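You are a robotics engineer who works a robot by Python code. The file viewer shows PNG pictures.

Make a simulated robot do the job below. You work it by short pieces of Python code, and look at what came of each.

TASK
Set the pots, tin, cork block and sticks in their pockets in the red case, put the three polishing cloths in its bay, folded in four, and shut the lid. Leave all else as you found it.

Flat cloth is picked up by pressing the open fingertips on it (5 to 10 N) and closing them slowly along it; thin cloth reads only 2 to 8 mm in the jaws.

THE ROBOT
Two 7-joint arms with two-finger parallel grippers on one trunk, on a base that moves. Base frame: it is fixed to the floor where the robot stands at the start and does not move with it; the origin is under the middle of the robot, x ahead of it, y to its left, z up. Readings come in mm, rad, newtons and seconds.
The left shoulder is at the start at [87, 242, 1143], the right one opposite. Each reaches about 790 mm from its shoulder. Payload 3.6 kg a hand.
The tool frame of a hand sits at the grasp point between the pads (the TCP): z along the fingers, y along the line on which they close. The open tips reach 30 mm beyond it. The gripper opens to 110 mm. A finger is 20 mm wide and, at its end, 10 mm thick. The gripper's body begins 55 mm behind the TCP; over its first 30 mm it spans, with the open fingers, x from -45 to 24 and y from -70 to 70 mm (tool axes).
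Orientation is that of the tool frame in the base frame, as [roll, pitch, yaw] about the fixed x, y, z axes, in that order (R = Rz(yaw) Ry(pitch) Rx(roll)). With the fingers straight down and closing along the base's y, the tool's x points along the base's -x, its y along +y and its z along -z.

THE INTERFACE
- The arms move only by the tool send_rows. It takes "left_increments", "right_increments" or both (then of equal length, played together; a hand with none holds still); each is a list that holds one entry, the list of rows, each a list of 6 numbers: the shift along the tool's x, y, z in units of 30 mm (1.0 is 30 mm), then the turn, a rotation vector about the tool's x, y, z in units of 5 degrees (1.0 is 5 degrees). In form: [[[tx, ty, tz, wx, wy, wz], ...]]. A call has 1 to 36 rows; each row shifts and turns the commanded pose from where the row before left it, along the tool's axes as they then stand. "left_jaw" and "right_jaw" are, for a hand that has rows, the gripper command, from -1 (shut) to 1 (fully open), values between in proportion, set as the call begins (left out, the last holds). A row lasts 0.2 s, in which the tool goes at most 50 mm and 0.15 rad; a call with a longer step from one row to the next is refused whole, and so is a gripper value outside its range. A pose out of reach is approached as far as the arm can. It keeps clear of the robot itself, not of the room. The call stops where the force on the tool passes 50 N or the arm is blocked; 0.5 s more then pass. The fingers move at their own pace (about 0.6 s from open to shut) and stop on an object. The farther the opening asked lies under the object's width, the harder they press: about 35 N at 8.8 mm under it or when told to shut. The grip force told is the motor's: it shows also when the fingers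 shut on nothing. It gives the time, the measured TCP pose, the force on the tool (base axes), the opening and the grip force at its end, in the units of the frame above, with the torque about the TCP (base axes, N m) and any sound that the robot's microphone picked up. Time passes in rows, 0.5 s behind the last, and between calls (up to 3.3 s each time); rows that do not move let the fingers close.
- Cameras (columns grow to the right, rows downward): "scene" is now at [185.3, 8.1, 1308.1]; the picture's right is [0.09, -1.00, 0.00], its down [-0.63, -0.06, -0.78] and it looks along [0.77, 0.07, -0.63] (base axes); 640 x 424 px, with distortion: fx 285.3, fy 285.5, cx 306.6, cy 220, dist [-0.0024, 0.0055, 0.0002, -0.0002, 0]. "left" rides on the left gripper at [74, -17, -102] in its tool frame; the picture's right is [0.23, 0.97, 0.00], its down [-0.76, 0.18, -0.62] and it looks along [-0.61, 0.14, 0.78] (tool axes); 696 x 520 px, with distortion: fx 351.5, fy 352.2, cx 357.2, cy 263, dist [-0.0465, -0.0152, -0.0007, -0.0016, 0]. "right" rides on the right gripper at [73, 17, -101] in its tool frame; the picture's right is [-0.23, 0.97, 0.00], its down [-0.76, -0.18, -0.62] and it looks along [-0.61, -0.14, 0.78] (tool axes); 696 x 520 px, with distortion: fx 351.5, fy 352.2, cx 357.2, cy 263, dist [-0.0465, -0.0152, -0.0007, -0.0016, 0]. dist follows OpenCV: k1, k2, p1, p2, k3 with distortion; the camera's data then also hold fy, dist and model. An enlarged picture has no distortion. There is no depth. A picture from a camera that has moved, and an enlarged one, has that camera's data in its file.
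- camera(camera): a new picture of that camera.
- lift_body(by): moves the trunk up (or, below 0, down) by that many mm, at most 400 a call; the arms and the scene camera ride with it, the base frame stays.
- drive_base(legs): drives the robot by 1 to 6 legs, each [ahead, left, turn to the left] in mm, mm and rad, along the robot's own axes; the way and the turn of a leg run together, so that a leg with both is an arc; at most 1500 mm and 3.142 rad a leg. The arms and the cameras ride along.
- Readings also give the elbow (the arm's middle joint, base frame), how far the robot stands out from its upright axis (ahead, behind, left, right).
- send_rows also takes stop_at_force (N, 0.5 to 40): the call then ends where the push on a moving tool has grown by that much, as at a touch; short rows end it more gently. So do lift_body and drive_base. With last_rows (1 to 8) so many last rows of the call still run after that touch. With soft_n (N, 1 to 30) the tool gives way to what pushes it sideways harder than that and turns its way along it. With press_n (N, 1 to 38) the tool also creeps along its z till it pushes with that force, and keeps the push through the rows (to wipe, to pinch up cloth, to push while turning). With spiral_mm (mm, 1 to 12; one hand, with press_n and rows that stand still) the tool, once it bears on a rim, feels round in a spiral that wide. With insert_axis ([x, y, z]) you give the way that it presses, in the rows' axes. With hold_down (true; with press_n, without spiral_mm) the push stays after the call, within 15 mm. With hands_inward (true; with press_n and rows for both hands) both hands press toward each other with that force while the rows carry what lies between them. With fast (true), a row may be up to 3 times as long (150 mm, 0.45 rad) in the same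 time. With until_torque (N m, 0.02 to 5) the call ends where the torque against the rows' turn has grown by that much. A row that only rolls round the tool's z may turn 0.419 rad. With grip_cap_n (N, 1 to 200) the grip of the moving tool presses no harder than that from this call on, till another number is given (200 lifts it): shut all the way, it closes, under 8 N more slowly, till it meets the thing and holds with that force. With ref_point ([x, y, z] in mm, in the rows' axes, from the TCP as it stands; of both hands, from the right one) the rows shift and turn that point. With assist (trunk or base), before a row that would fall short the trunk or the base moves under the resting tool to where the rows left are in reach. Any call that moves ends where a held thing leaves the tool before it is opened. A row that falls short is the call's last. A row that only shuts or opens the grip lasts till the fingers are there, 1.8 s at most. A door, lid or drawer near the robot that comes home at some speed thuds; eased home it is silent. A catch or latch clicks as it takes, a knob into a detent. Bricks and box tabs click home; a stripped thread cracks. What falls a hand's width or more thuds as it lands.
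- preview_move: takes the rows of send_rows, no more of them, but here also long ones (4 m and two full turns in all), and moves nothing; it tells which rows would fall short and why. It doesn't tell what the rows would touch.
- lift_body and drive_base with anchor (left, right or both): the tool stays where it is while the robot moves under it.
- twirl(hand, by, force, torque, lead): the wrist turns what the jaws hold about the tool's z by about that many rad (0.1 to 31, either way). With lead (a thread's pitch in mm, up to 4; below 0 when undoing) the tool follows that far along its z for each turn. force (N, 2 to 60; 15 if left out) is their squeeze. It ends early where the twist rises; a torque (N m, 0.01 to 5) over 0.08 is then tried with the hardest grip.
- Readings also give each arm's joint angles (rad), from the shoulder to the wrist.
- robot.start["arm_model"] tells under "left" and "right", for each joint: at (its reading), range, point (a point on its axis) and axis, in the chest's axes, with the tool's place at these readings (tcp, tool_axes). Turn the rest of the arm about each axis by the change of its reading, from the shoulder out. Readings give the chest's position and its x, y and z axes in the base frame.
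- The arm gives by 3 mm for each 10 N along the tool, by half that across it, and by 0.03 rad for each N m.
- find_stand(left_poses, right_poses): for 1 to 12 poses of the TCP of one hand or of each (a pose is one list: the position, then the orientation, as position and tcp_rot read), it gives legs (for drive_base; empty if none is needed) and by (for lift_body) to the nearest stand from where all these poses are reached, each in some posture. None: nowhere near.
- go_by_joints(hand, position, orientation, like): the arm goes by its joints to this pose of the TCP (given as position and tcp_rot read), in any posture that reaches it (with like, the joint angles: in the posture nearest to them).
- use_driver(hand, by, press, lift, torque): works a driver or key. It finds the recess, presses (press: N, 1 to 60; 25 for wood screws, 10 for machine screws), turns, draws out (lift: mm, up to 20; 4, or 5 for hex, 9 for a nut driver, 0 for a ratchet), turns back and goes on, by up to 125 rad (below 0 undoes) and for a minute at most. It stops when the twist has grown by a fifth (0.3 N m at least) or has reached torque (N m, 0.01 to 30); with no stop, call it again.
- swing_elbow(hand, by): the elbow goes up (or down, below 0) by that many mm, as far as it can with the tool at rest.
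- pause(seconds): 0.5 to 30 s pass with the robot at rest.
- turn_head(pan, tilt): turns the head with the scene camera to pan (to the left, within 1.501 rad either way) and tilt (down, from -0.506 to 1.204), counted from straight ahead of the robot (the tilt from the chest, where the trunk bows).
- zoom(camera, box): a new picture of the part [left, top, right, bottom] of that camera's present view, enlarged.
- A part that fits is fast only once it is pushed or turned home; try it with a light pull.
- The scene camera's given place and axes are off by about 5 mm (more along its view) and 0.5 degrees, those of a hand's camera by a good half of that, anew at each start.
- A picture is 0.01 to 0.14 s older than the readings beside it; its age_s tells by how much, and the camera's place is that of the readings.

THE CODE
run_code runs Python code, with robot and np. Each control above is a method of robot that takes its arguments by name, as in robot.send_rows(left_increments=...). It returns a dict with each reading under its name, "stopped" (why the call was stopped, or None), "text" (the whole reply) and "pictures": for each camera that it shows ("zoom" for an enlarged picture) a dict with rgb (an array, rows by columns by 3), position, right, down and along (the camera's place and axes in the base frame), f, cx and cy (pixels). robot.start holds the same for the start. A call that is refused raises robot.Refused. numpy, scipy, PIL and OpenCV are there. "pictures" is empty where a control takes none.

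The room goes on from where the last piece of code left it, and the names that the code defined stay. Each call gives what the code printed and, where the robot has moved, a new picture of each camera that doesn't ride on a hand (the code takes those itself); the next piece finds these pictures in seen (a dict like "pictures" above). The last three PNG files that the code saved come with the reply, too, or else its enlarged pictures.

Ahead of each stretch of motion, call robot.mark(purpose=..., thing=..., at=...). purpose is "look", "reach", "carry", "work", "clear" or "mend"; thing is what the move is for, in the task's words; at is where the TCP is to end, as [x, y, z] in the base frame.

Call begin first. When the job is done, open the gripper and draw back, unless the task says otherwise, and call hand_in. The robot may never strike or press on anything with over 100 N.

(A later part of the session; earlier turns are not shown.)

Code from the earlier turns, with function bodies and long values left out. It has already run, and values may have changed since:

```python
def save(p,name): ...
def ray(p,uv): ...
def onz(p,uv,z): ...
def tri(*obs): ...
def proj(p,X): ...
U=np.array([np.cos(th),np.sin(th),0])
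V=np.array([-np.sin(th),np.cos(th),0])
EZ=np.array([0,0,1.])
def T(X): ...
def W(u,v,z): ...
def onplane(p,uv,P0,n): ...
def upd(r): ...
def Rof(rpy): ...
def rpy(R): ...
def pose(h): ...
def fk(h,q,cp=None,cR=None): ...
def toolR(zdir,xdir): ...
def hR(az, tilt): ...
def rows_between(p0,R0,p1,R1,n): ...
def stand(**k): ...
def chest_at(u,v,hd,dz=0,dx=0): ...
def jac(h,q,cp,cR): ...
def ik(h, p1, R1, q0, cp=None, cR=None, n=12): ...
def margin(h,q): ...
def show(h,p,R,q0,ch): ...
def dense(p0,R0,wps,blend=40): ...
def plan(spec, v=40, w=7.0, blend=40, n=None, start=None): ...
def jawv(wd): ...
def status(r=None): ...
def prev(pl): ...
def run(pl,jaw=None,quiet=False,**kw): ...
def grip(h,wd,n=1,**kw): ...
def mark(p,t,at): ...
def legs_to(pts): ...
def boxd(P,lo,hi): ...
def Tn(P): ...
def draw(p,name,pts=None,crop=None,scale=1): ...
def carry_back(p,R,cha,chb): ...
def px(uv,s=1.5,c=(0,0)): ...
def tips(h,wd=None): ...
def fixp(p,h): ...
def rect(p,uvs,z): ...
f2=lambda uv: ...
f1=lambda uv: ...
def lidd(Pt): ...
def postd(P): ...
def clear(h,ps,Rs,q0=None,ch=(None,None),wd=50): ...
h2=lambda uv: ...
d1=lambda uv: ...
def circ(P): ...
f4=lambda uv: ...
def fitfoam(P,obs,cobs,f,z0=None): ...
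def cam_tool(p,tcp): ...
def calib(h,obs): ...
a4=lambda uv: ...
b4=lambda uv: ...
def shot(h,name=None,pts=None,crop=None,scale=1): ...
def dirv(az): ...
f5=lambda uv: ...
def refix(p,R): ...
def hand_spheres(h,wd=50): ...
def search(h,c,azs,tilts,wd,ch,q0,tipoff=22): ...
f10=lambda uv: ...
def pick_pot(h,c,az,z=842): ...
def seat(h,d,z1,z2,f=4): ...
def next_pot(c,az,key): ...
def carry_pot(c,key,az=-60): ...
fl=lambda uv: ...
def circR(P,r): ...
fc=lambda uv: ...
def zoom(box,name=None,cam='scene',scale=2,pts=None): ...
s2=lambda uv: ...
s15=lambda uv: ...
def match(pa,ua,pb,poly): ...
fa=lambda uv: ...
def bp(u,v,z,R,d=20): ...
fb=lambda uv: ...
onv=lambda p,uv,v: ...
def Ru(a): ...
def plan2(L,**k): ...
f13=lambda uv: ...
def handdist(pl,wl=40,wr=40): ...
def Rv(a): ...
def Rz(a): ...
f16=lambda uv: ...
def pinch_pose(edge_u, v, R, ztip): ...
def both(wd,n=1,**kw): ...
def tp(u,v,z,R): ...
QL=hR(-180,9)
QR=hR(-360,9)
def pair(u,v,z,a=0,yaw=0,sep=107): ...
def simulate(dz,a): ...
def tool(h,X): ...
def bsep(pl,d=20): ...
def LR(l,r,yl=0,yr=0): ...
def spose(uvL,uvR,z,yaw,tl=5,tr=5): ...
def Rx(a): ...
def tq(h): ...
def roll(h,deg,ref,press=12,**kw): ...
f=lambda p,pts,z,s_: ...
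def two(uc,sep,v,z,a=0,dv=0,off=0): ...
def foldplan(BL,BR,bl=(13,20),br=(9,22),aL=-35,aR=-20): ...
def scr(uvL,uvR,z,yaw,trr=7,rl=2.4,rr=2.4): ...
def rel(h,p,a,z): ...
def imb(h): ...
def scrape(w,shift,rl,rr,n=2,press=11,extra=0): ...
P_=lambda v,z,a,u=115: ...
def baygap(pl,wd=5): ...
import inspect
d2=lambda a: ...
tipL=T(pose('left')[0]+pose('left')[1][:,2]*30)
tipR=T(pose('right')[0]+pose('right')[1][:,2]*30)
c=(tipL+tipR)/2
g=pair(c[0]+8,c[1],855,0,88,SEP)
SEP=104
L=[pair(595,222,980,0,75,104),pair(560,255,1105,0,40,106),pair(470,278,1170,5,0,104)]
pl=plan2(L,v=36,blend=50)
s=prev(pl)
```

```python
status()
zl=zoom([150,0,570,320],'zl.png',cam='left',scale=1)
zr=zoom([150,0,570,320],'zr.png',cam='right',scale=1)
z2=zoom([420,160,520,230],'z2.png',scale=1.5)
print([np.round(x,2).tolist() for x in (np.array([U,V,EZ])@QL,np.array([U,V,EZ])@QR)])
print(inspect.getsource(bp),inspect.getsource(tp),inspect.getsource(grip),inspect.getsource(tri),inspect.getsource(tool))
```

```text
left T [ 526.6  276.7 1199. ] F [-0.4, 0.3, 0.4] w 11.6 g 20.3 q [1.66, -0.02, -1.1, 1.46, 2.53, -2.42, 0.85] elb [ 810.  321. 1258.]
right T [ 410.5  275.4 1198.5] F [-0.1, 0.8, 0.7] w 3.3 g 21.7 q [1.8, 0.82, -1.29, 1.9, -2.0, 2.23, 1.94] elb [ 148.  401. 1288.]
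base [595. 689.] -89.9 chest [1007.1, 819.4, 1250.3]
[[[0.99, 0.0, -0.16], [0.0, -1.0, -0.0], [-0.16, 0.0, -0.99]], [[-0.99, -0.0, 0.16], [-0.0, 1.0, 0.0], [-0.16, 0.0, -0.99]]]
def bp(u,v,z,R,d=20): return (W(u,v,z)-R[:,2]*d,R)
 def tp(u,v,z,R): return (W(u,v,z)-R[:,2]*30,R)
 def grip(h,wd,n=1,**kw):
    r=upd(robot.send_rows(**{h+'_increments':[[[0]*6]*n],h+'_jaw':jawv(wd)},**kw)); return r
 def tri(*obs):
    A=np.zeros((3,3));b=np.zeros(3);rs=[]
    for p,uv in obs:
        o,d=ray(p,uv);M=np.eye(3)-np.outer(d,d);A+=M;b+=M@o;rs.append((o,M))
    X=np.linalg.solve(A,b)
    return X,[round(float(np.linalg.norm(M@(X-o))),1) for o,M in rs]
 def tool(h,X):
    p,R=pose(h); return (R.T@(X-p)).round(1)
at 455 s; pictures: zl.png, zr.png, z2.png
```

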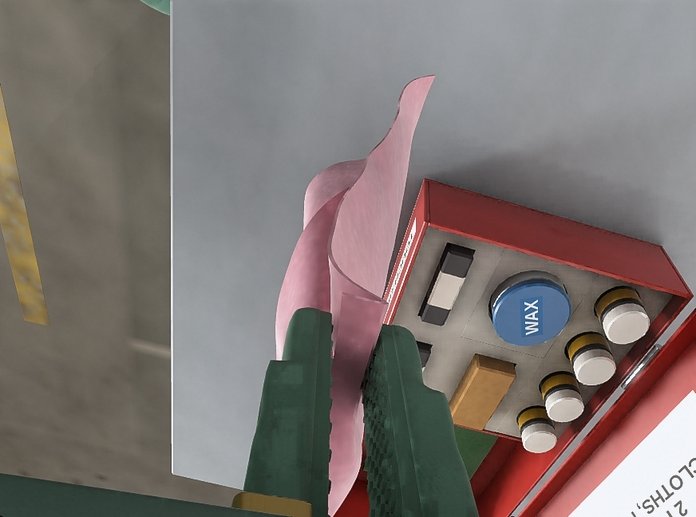

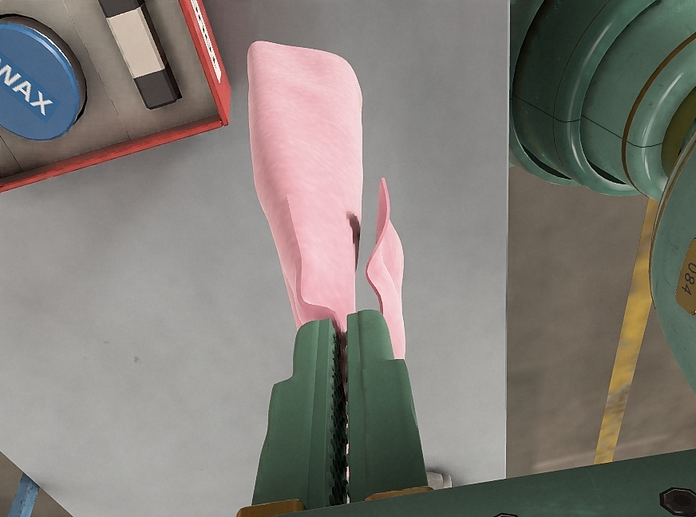

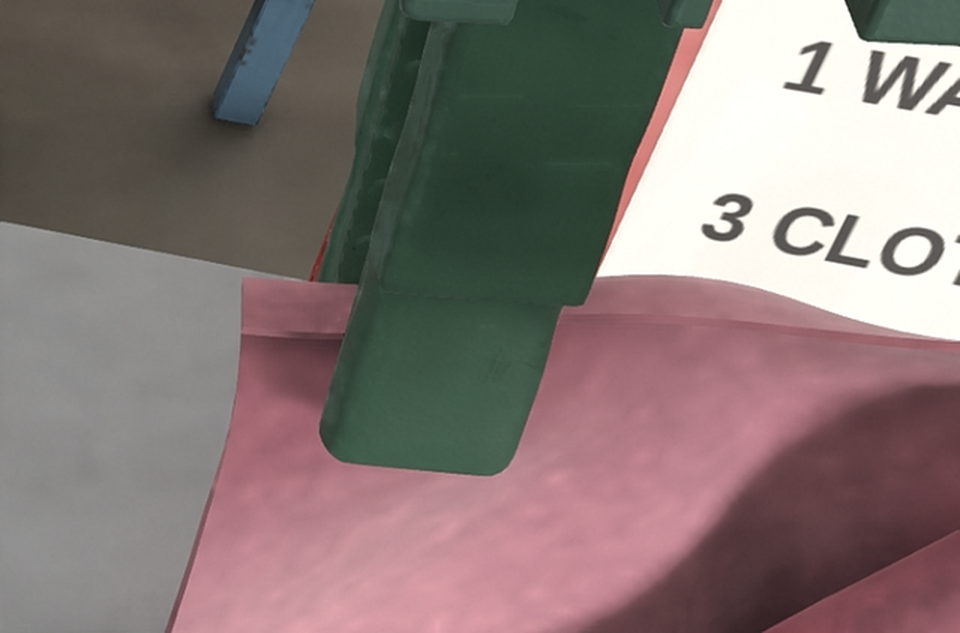

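```python
g1=pair(650,255,1222,0,0,104)
pl1=plan2([g1],v=40)
print(prev(pl1),len(pl1['left']['rows']))
st={'left':g1[0],'right':g1[1]}
HL=(W(873,243,1270),hR(-175,15))
wr=[(g1[1][0]+EZ*25-U*35,hR(-360,25)),(W(600,235,1150),hR(-360,65)),(W(665,220,1020),hR(-360,96))]
pl2=plan({'left':[HL],'right':wr},v=38,blend=40,start=st)
plx={h:dict(rows=pl1[h]['rows']+pl2[h]['rows'],p=np.concatenate([pl1[h]['p'],pl2[h]['p'][1:]]),R=np.concatenate([pl1[h]['R'],pl2[h]['R'][1:]])) for h in pl1}
print(prev(plx),len(plx['left']['rows']),handdist(plx,12,30))
for h in plx: clear(h,plx[h]['p'],plx[h]['R'],wd=30)
print([T(p).round().tolist() for p in pl2['right']['p']])
print([T(p).round().tolist() for p in pl2['left']['p']])
```

```text
every row is in reach 6
every row is in reach 20 42
left lid/hand 330 lid/arm 400 case 301 table 371 post 386 | J5 margin -0.13 err 0
right lid/hand 194 lid/arm 199 case 66 table 102 post 361 | J2 margin 0.53 err 0
[[593.0, 255.0, 1252.0], [585.0, 255.0, 1257.0], [571.0, 255.0, 1267.0], [565.0, 253.0, 1263.0], [567.0, 251.0, 1251.0], [573.0, 248.0, 1231.0], [580.0, 244.0, 1210.0], [587.0, 241.0, 1189.0], [595.0, 238.0, 1167.0], [604.0, 235.0, 1145.0], [617.0, 231.0, 1117.0], [631.0, 228.0, 1089.0], [645.0, 225.0, 1061.0], [659.0, 221.0, 1033.0], [665.0, 220.0, 1020.0]]
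[[707.0, 255.0, 1252.0], [714.0, 254.0, 1252.0], [727.0, 254.0, 1254.0], [739.0, 253.0, 1255.0], [752.0, 252.0, 1257.0], [765.0, 251.0, 1258.0], [778.0, 250.0, 1259.0], [790.0, 249.0, 1261.0], [803.0, 248.0, 1262.0], [816.0, 247.0, 1264.0], [829.0, 246.0, 1265.0], [842.0, 245.0, 1267.0], [854.0, 244.0, 1268.0], [867.0, 243.0, 1269.0], [873.0, 243.0, 1270.0]]
at 455 s; pictures: scene
```

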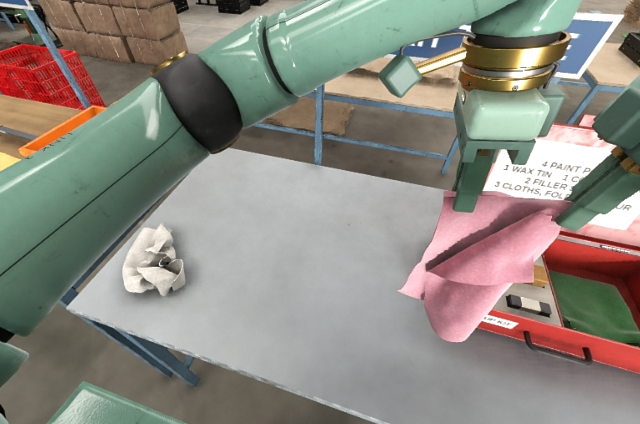

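```python
mark('mend','pink polishing cloth',HL[0])
run(pl1,quiet=True)
grip('right',24,1)
pl2=plan({'left':[HL],'right':wr},v=38,blend=40)
run(pl2)
zh=zoom([170,60,430,330],'zh.png',scale=2)
zr=zoom([100,0,600,380],'zr.png',cam='right',scale=1.5)
```

```text
left T [ 873.2  243.6 1270.7] F [-1.0, 0.7, 0.0] w 11.6 g 20.5 q [1.94, 0.97, -1.26, 1.68, 2.86, -2.37, 0.28] elb [1081.  443. 1310.]
right T [ 665.7  220.  1020.2] F [-0.7, 2.0, 1.4] w 24.1 g 0.0 q [0.56, 0.13, -0.58, 1.41, -1.52, 1.18, 1.38] elb [333. 471. 980.]
base [595. 689.] -89.9 chest [1007.3, 819.3, 1249.3]
>> left joints allow a turn about the tool's z of: [3.316, -3.142]
>> right joints allow a turn about the tool's z of: [1.571, -4.363]
at 462 s; pictures: scene, zh.png, zr.png
```

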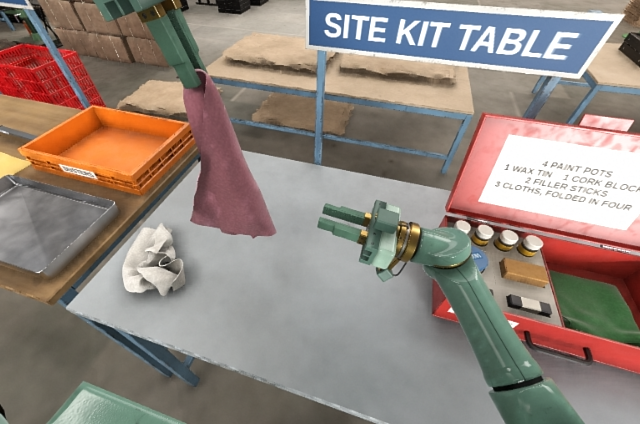

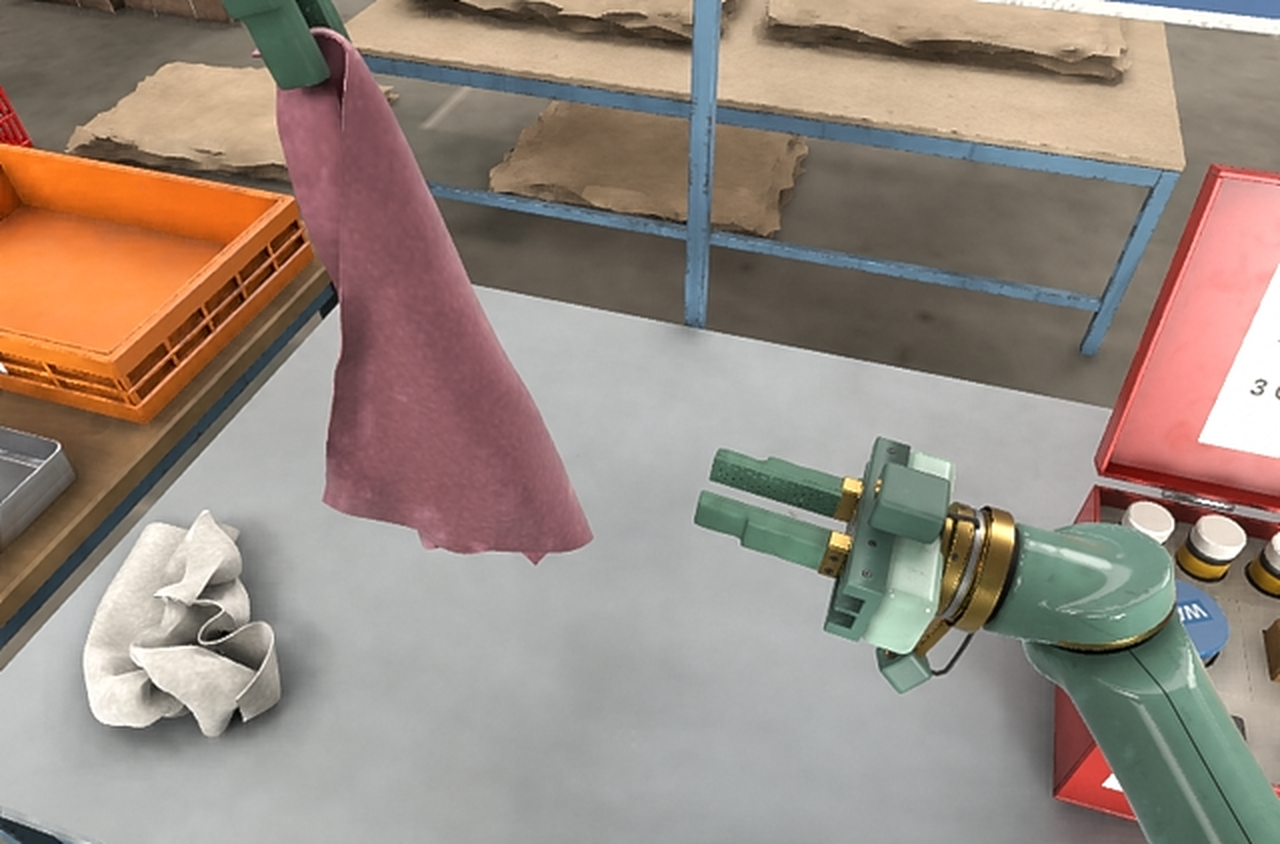

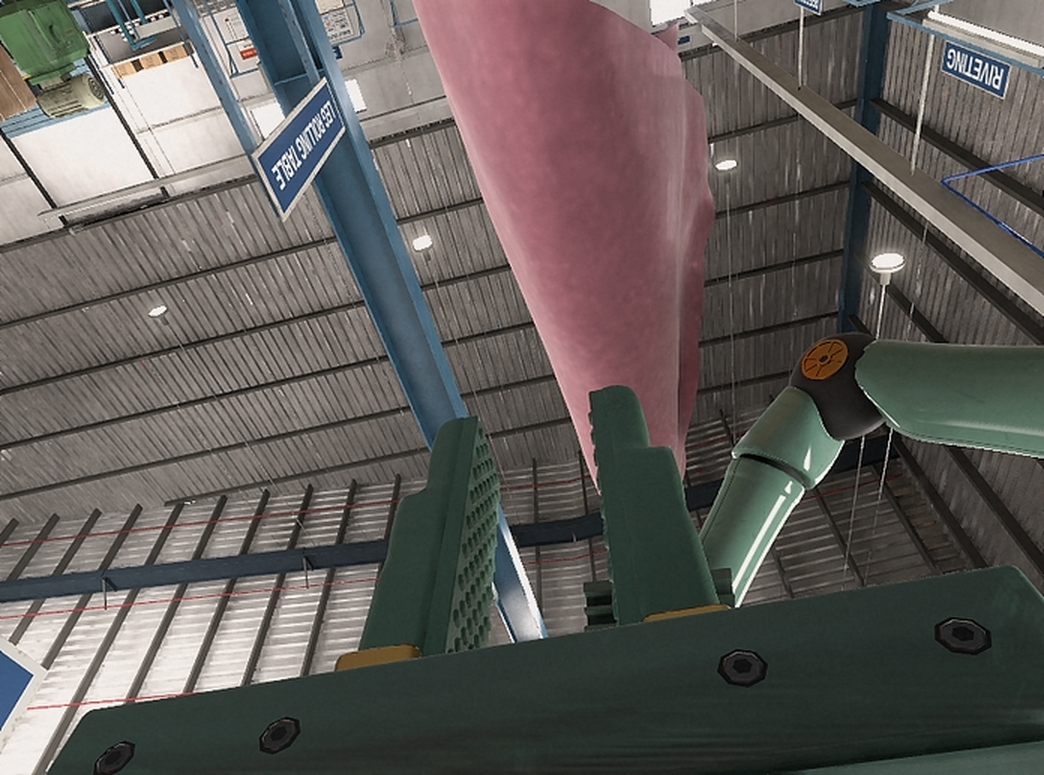

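```python
zl=zoom([0,0,696,520],'zl.png',cam='left',scale=1.5)
zr=zoom([230,0,590,270],'zr.png',cam='right',scale=1.5)
```

```text
at 466 s; pictures: zl.png, zr.png
```

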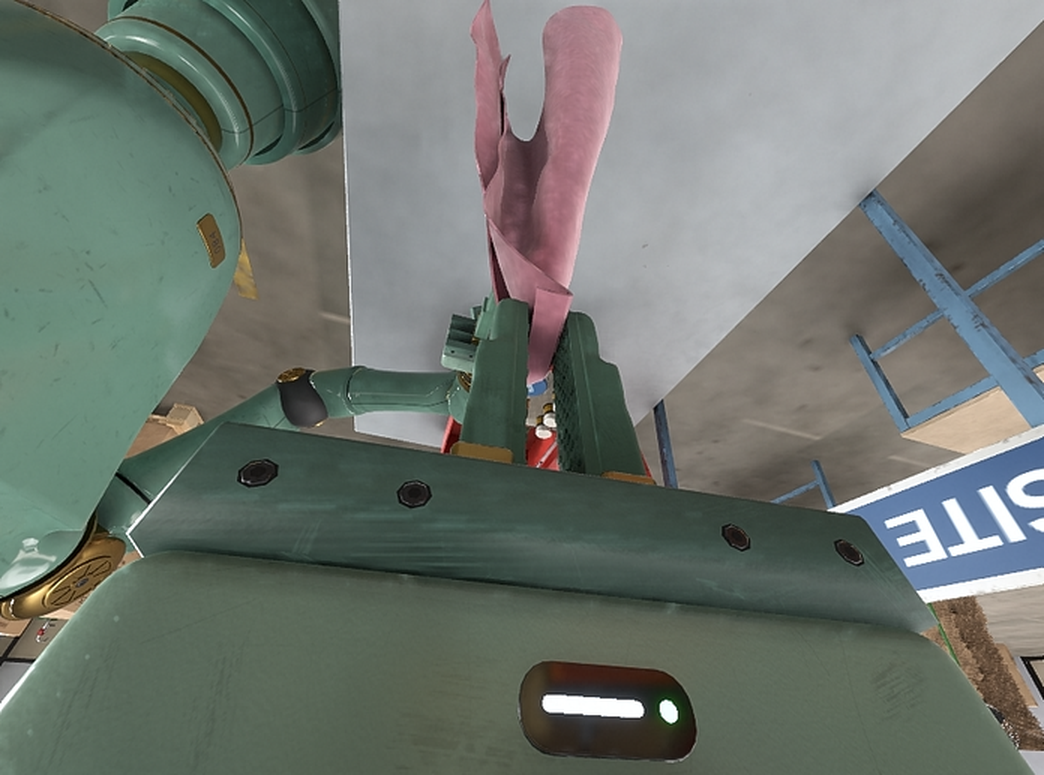

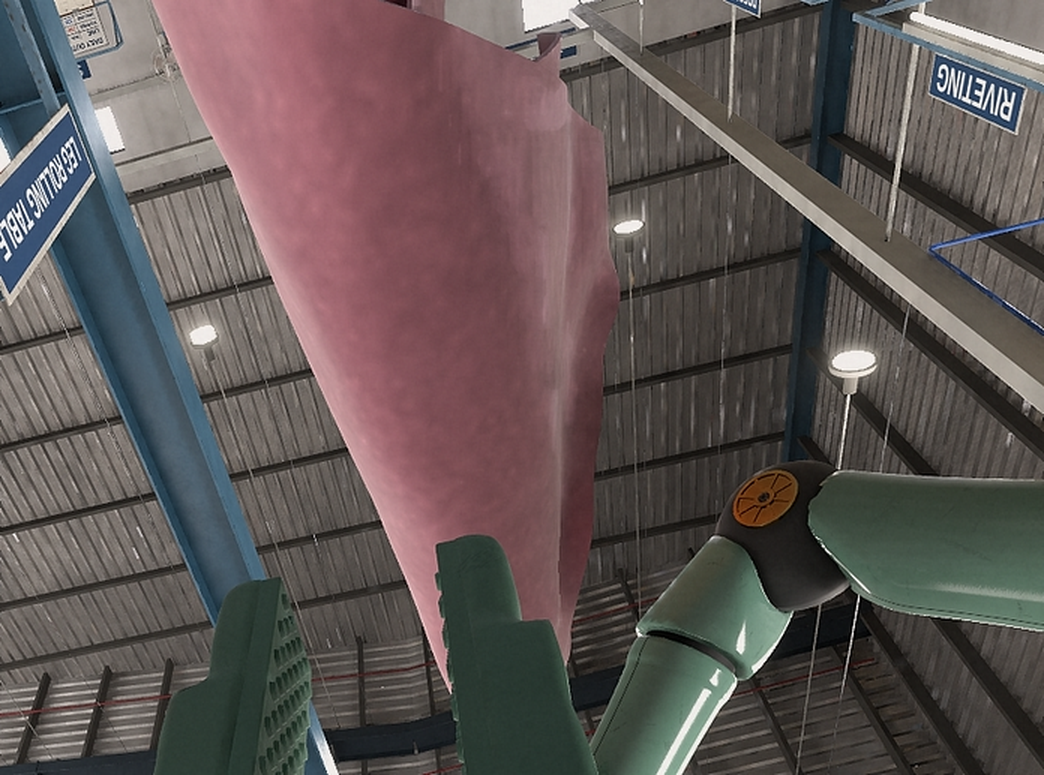

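```python
zh=zoom([215,170,305,260],'zh.png',scale=1.5)
zl=zoom([270,0,450,200],'zl.png',cam='left',scale=1.5)
zr=zoom([330,0,480,110],'zr.png',cam='right',scale=1.5)
```

```text
at 467 s; pictures: zh.png, zl.png, zr.png
```

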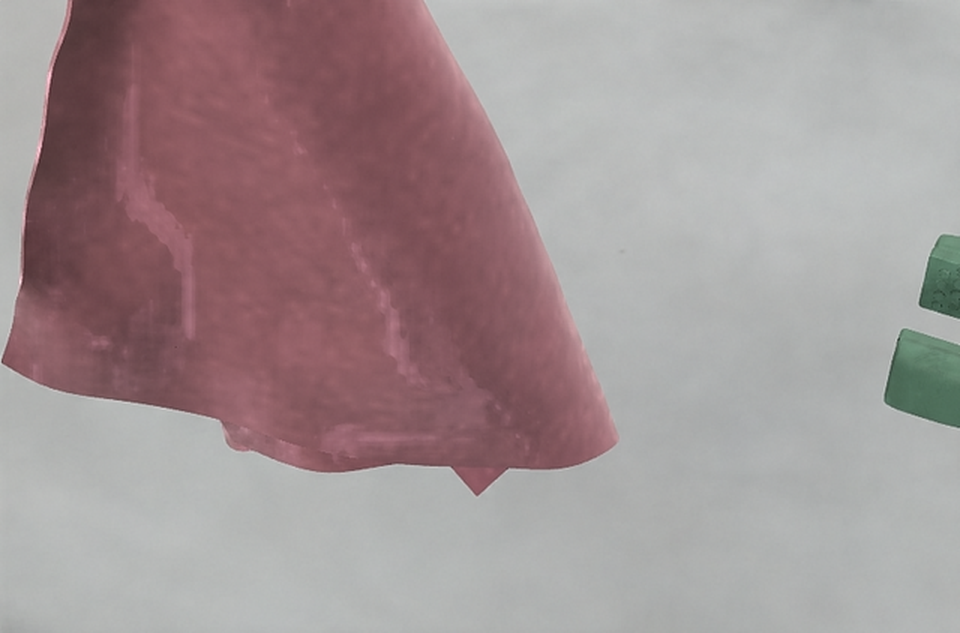

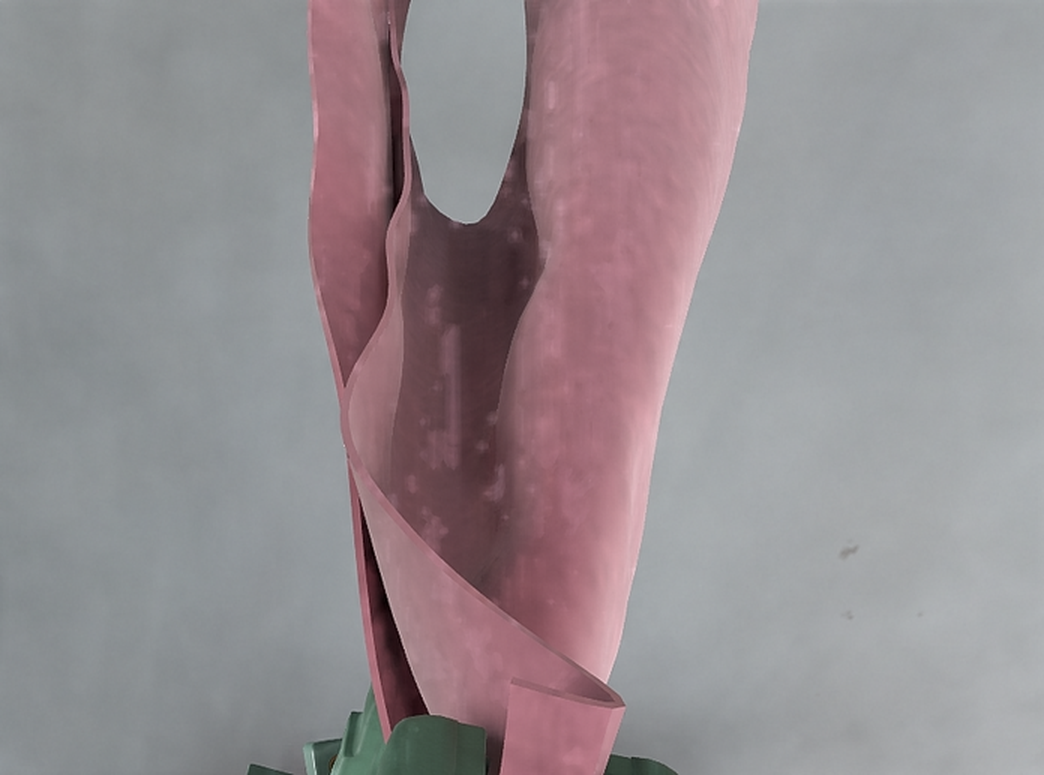

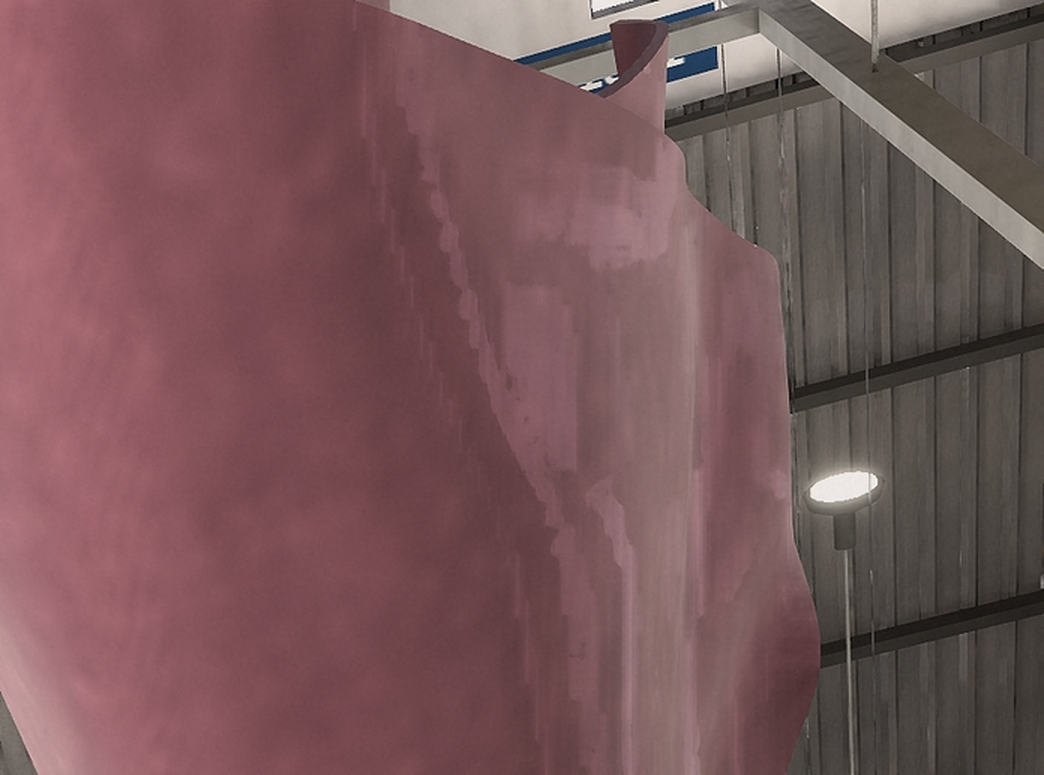

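```python
X,e=tri((zh,px((2,360))),(zr,px((776,256)))); print('B',T(X).round(),e, np.linalg.norm(X-(pose('left')[0]+pose('left')[1][:,2]*15)).round())
zl2=dict(robot.camera(camera='left')['pictures']['left'])
zl2=zoom([0,0,696,520],None,cam='left')
for a in [(488,0),(471,32),(507,55),(580,8),(525,141)]:
    for nm,b in [('B',(2,360)),('loop',(235,445)),('tip',(477,495)),('fold',(618,440))]:
        X,e=tri((zh,px(b)),(zl2,px(a)))
        if e[0]<8: print(a,nm,T(X).round(),e)
print(T(np.array(zh['position'])).round())
```

```text
B [ 915.  301. 1017.] [2.6, 2.6] 250.0
(488, 0) B [ 904.  300. 1028.] [6.0, 6.0]
(507, 55) loop [868. 280. 981.] [1.0, 1.0]
(580, 8) loop [900. 239. 923.] [4.6, 4.6]
(525, 141) tip [809. 254. 953.] [5.2, 5.2]
[ 622.  555. 1399.]
at 467 s; pictures: 825_zoom.png
```

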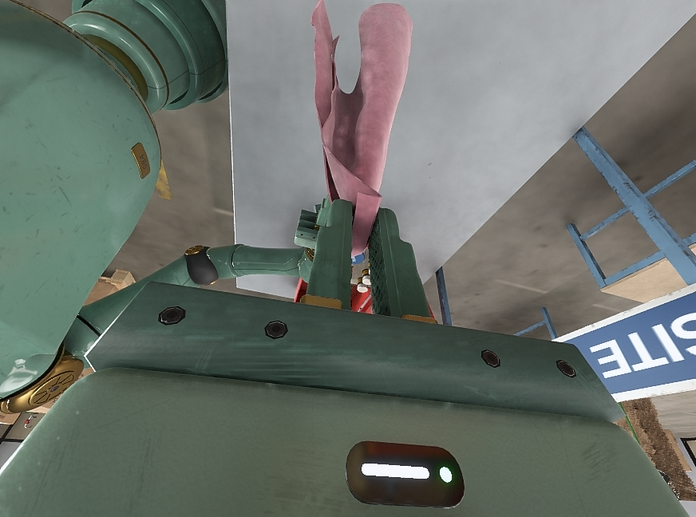

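```python
G=pose('left')[0]+pose('left')[1][:,2]*15
wl=[(G-hR(az,15)[:,2]*15,hR(az,15)) for az in(-125,-75,-30)]
wr=[tp(735,258,1022,hR(-390,96))]
pl=plan({'left':wl,'right':wr},v=30,w=8,blend=5)
s=prev(pl); print(s,len(pl['left']['rows']),handdist(pl,12,30))
for h in pl: clear(h,pl[h]['p'],pl[h]['R'],wd=30)
if s.startswith('every'):
    mark('mend','pink polishing cloth',wr[0][0])
    run(pl)
    zh=zoom([170,60,430,330],'zh.png',scale=2)
    zr=zoom([100,0,600,380],'zr.png',cam='right',scale=1.5)
```

```text
every row is in reach 20 244
left lid/hand 511 lid/arm 570 case 545 table 444 post 409 | J5 margin -0.00 err 0
right lid/hand 194 lid/arm 200 case 66 table 101 post 370 | J2 margin 0.37 err 0
left T [ 865.8  245.2 1271. ] F [-0.2, 0.0, 0.1] w 11.6 g 19.5 q [2.52, 0.76, -2.02, 1.8, 2.67, -2.13, 2.67] elb [1036.  464. 1424.]
right T [ 709.3  272.4 1018.4] F [-0.8, 1.9, 0.8] w 24.1 g 0.1 q [0.13, -0.02, -0.62, 1.84, -2.12, 0.54, 1.94] elb [380. 597. 937.]
base [595. 689.] -89.9 chest [1007.3, 819.4, 1249.5]
>> left joints allow a turn about the tool's z of: [6.109, -0.698]
>> right joints allow a turn about the tool's z of: [0.175, -6.109]
at 472 s; pictures: scene, zh.png, zr.png
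```

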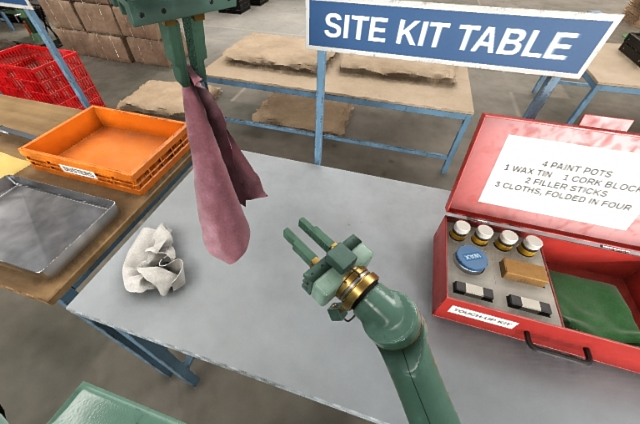

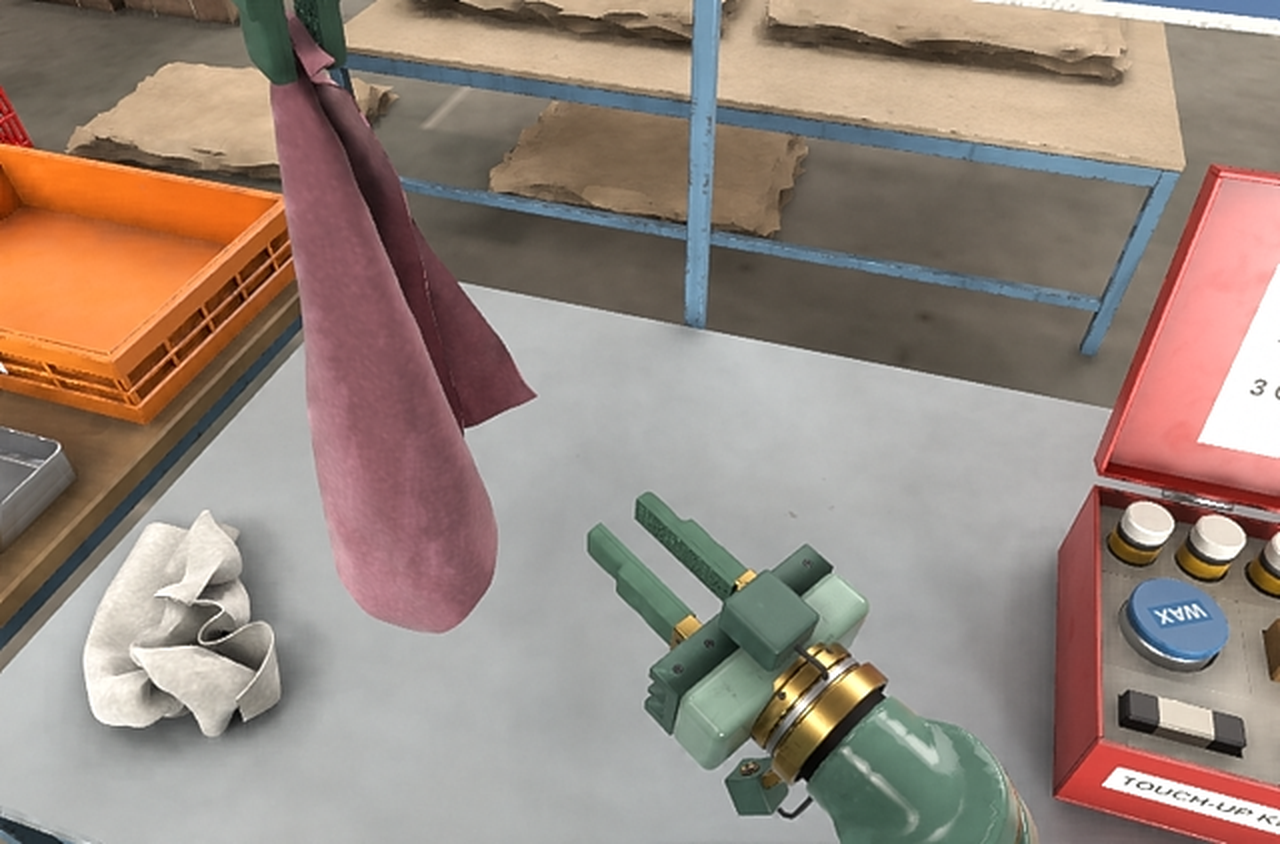

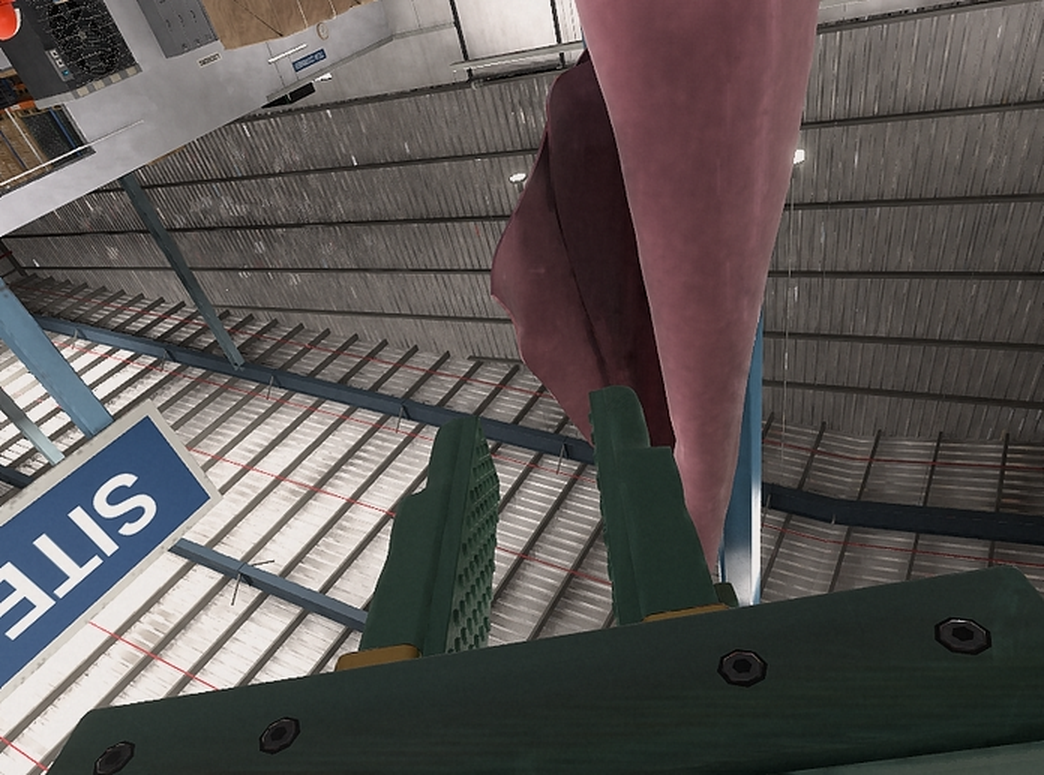

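```python
zh=zoom([225,150,305,230],'zh.png',scale=1.5)
zr=zoom([290,40,450,200],'zr.png',cam='right',scale=1.5)
```

```text
at 473 s; pictures: zh.png, zr.png
```

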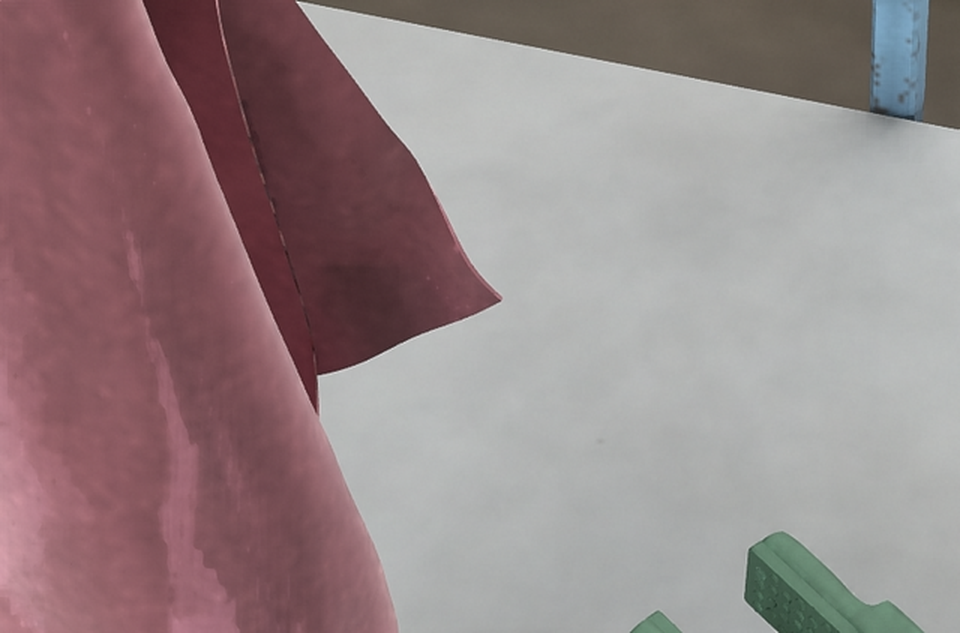

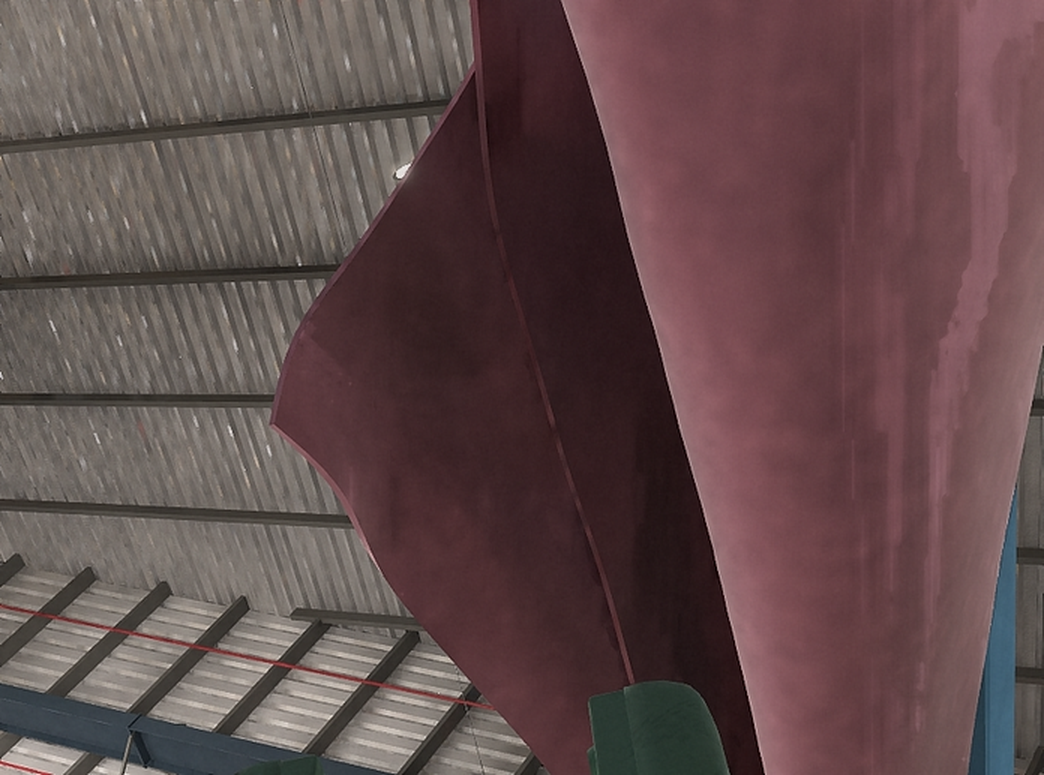

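```python
def match(pa,ptsa,pb,curve,sa=1.5,sb=1.5):
    c=np.array(curve,float); C=np.concatenate([np.linspace(c[i],c[i+1],25) for i in range(len(c)-1)]); o=[]
    for a in ptsa:
        best=min((tri((pa,px(a,sa)),(pb,px(b,sb))) for b in C),key=lambda t:t[1][0]); o.append(best)
    return o
B,e=tri((zh,px((502,299))),(zr,px((272,424)))); print('B',T(B).round(1),e)
up=match(zh,[(460,248),(415,157),(350,70)],zr,[(272,424),(330,478),(370,555),(420,630),(490,705),(548,774)])
lo=match(zh,[(460,320),(400,345),(320,375)],zr,[(272,424),(285,365),(305,325),(400,190),(474,65)])
for X,e in up+lo: print(T(X).round(1),e,(T(X)-T(B)).round(1))
```

```text
B [ 817.7  180.5 1022.9] [1.7, 1.7]
[ 807.6  218.6 1072.7] [0.3, 0.3] [-10.1  38.1  49.8]
[ 826.5  199.1 1078.1] [0.0, 0.0] [ 8.8 18.6 55.2]
[ 838.7  198.7 1099. ] [0.4, 0.4] [21.  18.2 76.2]
[ 831.3  182.3 1012.4] [0.2, 0.2] [ 13.5   1.9 -10.4]
[ 845.9  188.  1005. ] [0.1, 0.1] [ 28.2   7.5 -17.9]
[867.3 193.9 993.7] [0.1, 0.1] [ 49.6  13.4 -29.1]
at 473 s; pictures: none, as the robot has not moved
```

```python
Rg=hR(-351,96); ax=Rg[:,2]
pre=(B+EZ*3-ax*(30+18),Rg)
pl=plan({'right':[(pre[0]-ax*25,hR(-355,96)),pre]},v=30,blend=20)
s=prev(pl); print(s,len(pl['right']['rows'])); clear('right',pl['right']['p'],pl['right']['R'],wd=24)
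if s.startswith('every'):
    mark('reach','pink polishing cloth',B-ax*8)
    run(pl)
    zh=zoom([235,160,315,240],'zh.png',scale=1.5)
    zr=zoom([270,60,450,240],'zr.png',cam='right',scale=1.5)
```

```text
every row is in reach 7
right lid/hand 165 lid/arm 170 case 101 table 100 post 311 | J2 margin 0.17 err 0
left T [ 865.8  245.  1270.5] F [0.0, -0.3, 0.6] w 11.6 g 20.0 q [2.52, 0.76, -2.02, 1.81, 2.67, -2.13, 2.67] elb [1037.  464. 1423.]
right T [ 770.2  173.1 1021.9] F [-0.1, 2.0, 1.4] w 24.1 g 0.0 q [0.97, -0.22, -0.68, 0.58, -1.41, 1.41, 0.96] elb [ 443.  388. 1072.]
base [595. 689.] -89.9 chest [1007.3, 819.1, 1249.5]
>> right joints allow a turn about the tool's z of: [2.094, -3.84]
at 475 s; pictures: scene, zh.png, zr.png
```

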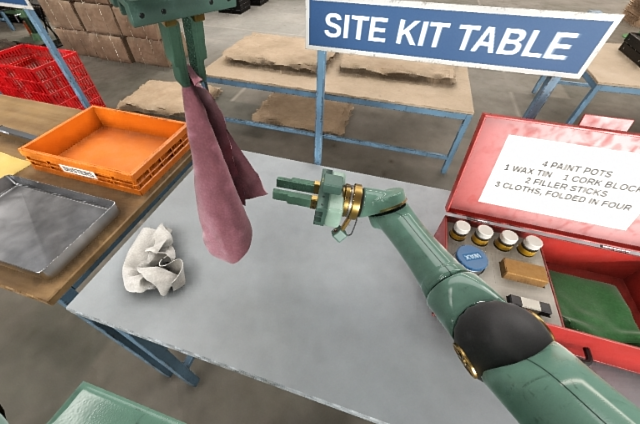

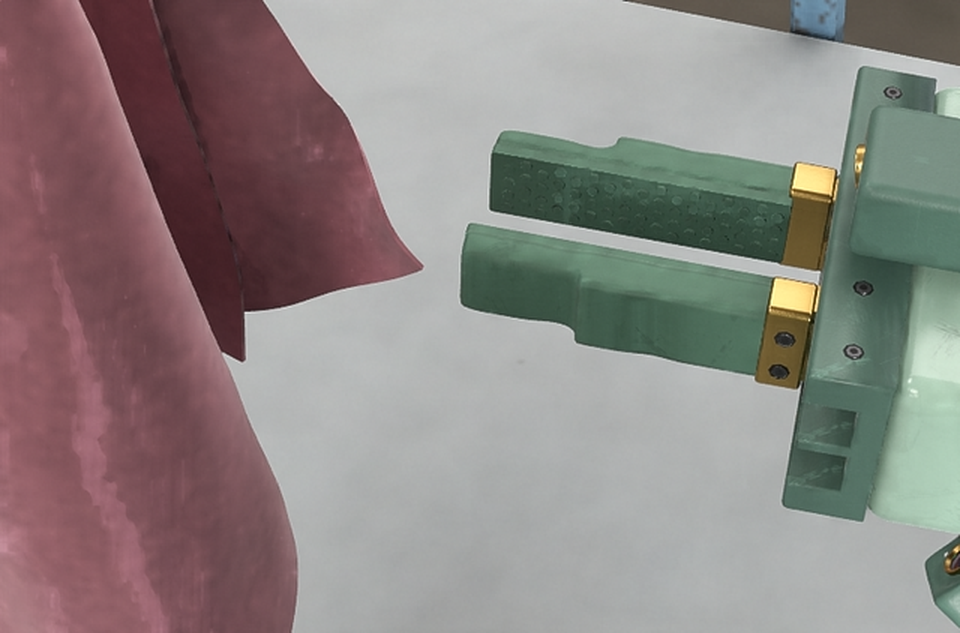

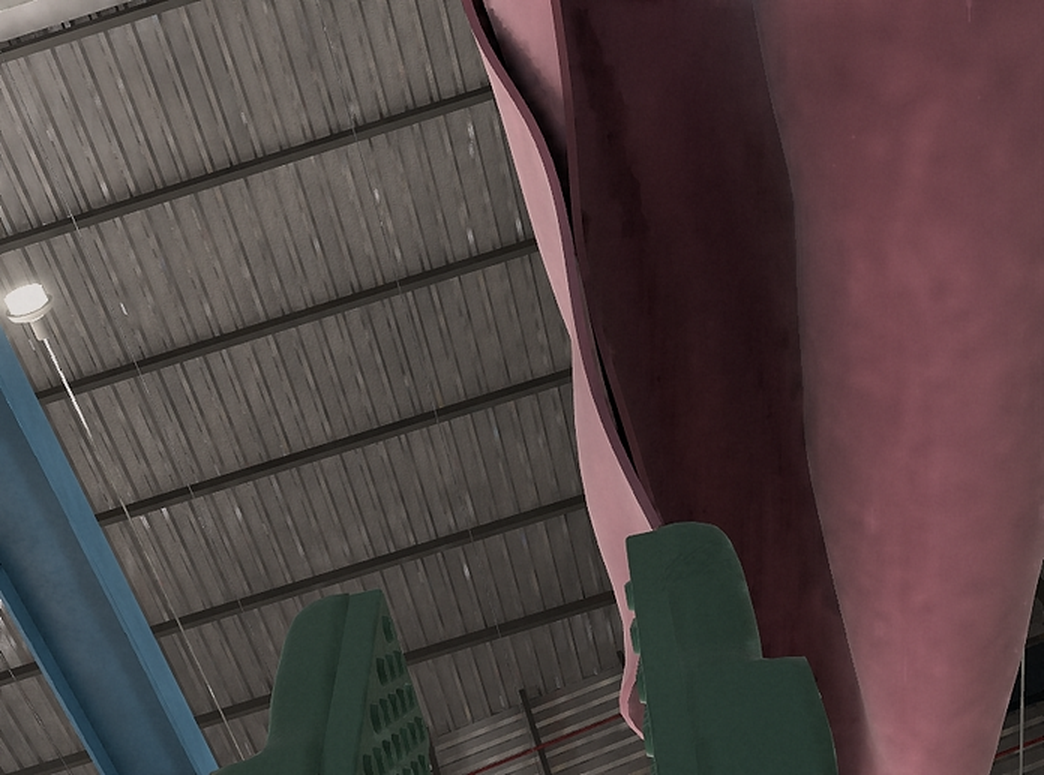

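```python
for b in [(660,530),(675,555),(690,580)]:
    X,e=tri((zh,px((424,267))),(zr,px(b))); print(T(X).round(1),e,tool('right',X))
lo=match(zh,[(380,280),(320,297),(245,311)],zr,[(660,527),(620,450),(590,370),(570,270),(555,170),(490,50)])
for X,e in lo: print(T(X).round(1),e,tool('right',X))
print('head tips', [tool('right',onz(zh,px(a),T(pose('right')[0]+pose('right')[1]@np.array([-10,0,30]))[2])) for a in [(492,153),(468,226)]])
zh2=zoom([235,160,315,240],'zh.png',scale=1.5)
zr2=zoom([270,60,450,240],'zr.png',cam='right',scale=1.5)
```

```text
[ 811.8  197.3 1023. ] [0.4, 0.4] [ 3.6 17.2 44.8]
[ 810.6  198.7 1025.4] [1.0, 1.0] [ 1.1 18.8 44.1]
[ 809.4  200.1 1027.8] [1.7, 1.7] [-1.4 20.4 43.4]
[ 825.8  195.1 1012.2] [0.0, 0.0] [15.8 12.9 57.1]
[ 842.3  197.1 1003.5] [0.1, 0.1] [26.2 12.2 72.6]
[864.4 197.9 992.8] [0.0, 0.0] [39.1  9.4 93.4]
head tips [array([ -9.5, -12. ,  35. ]), array([-9.5, 14.6, 35. ])]
at 475 s; pictures: zh.png, zr.png
```

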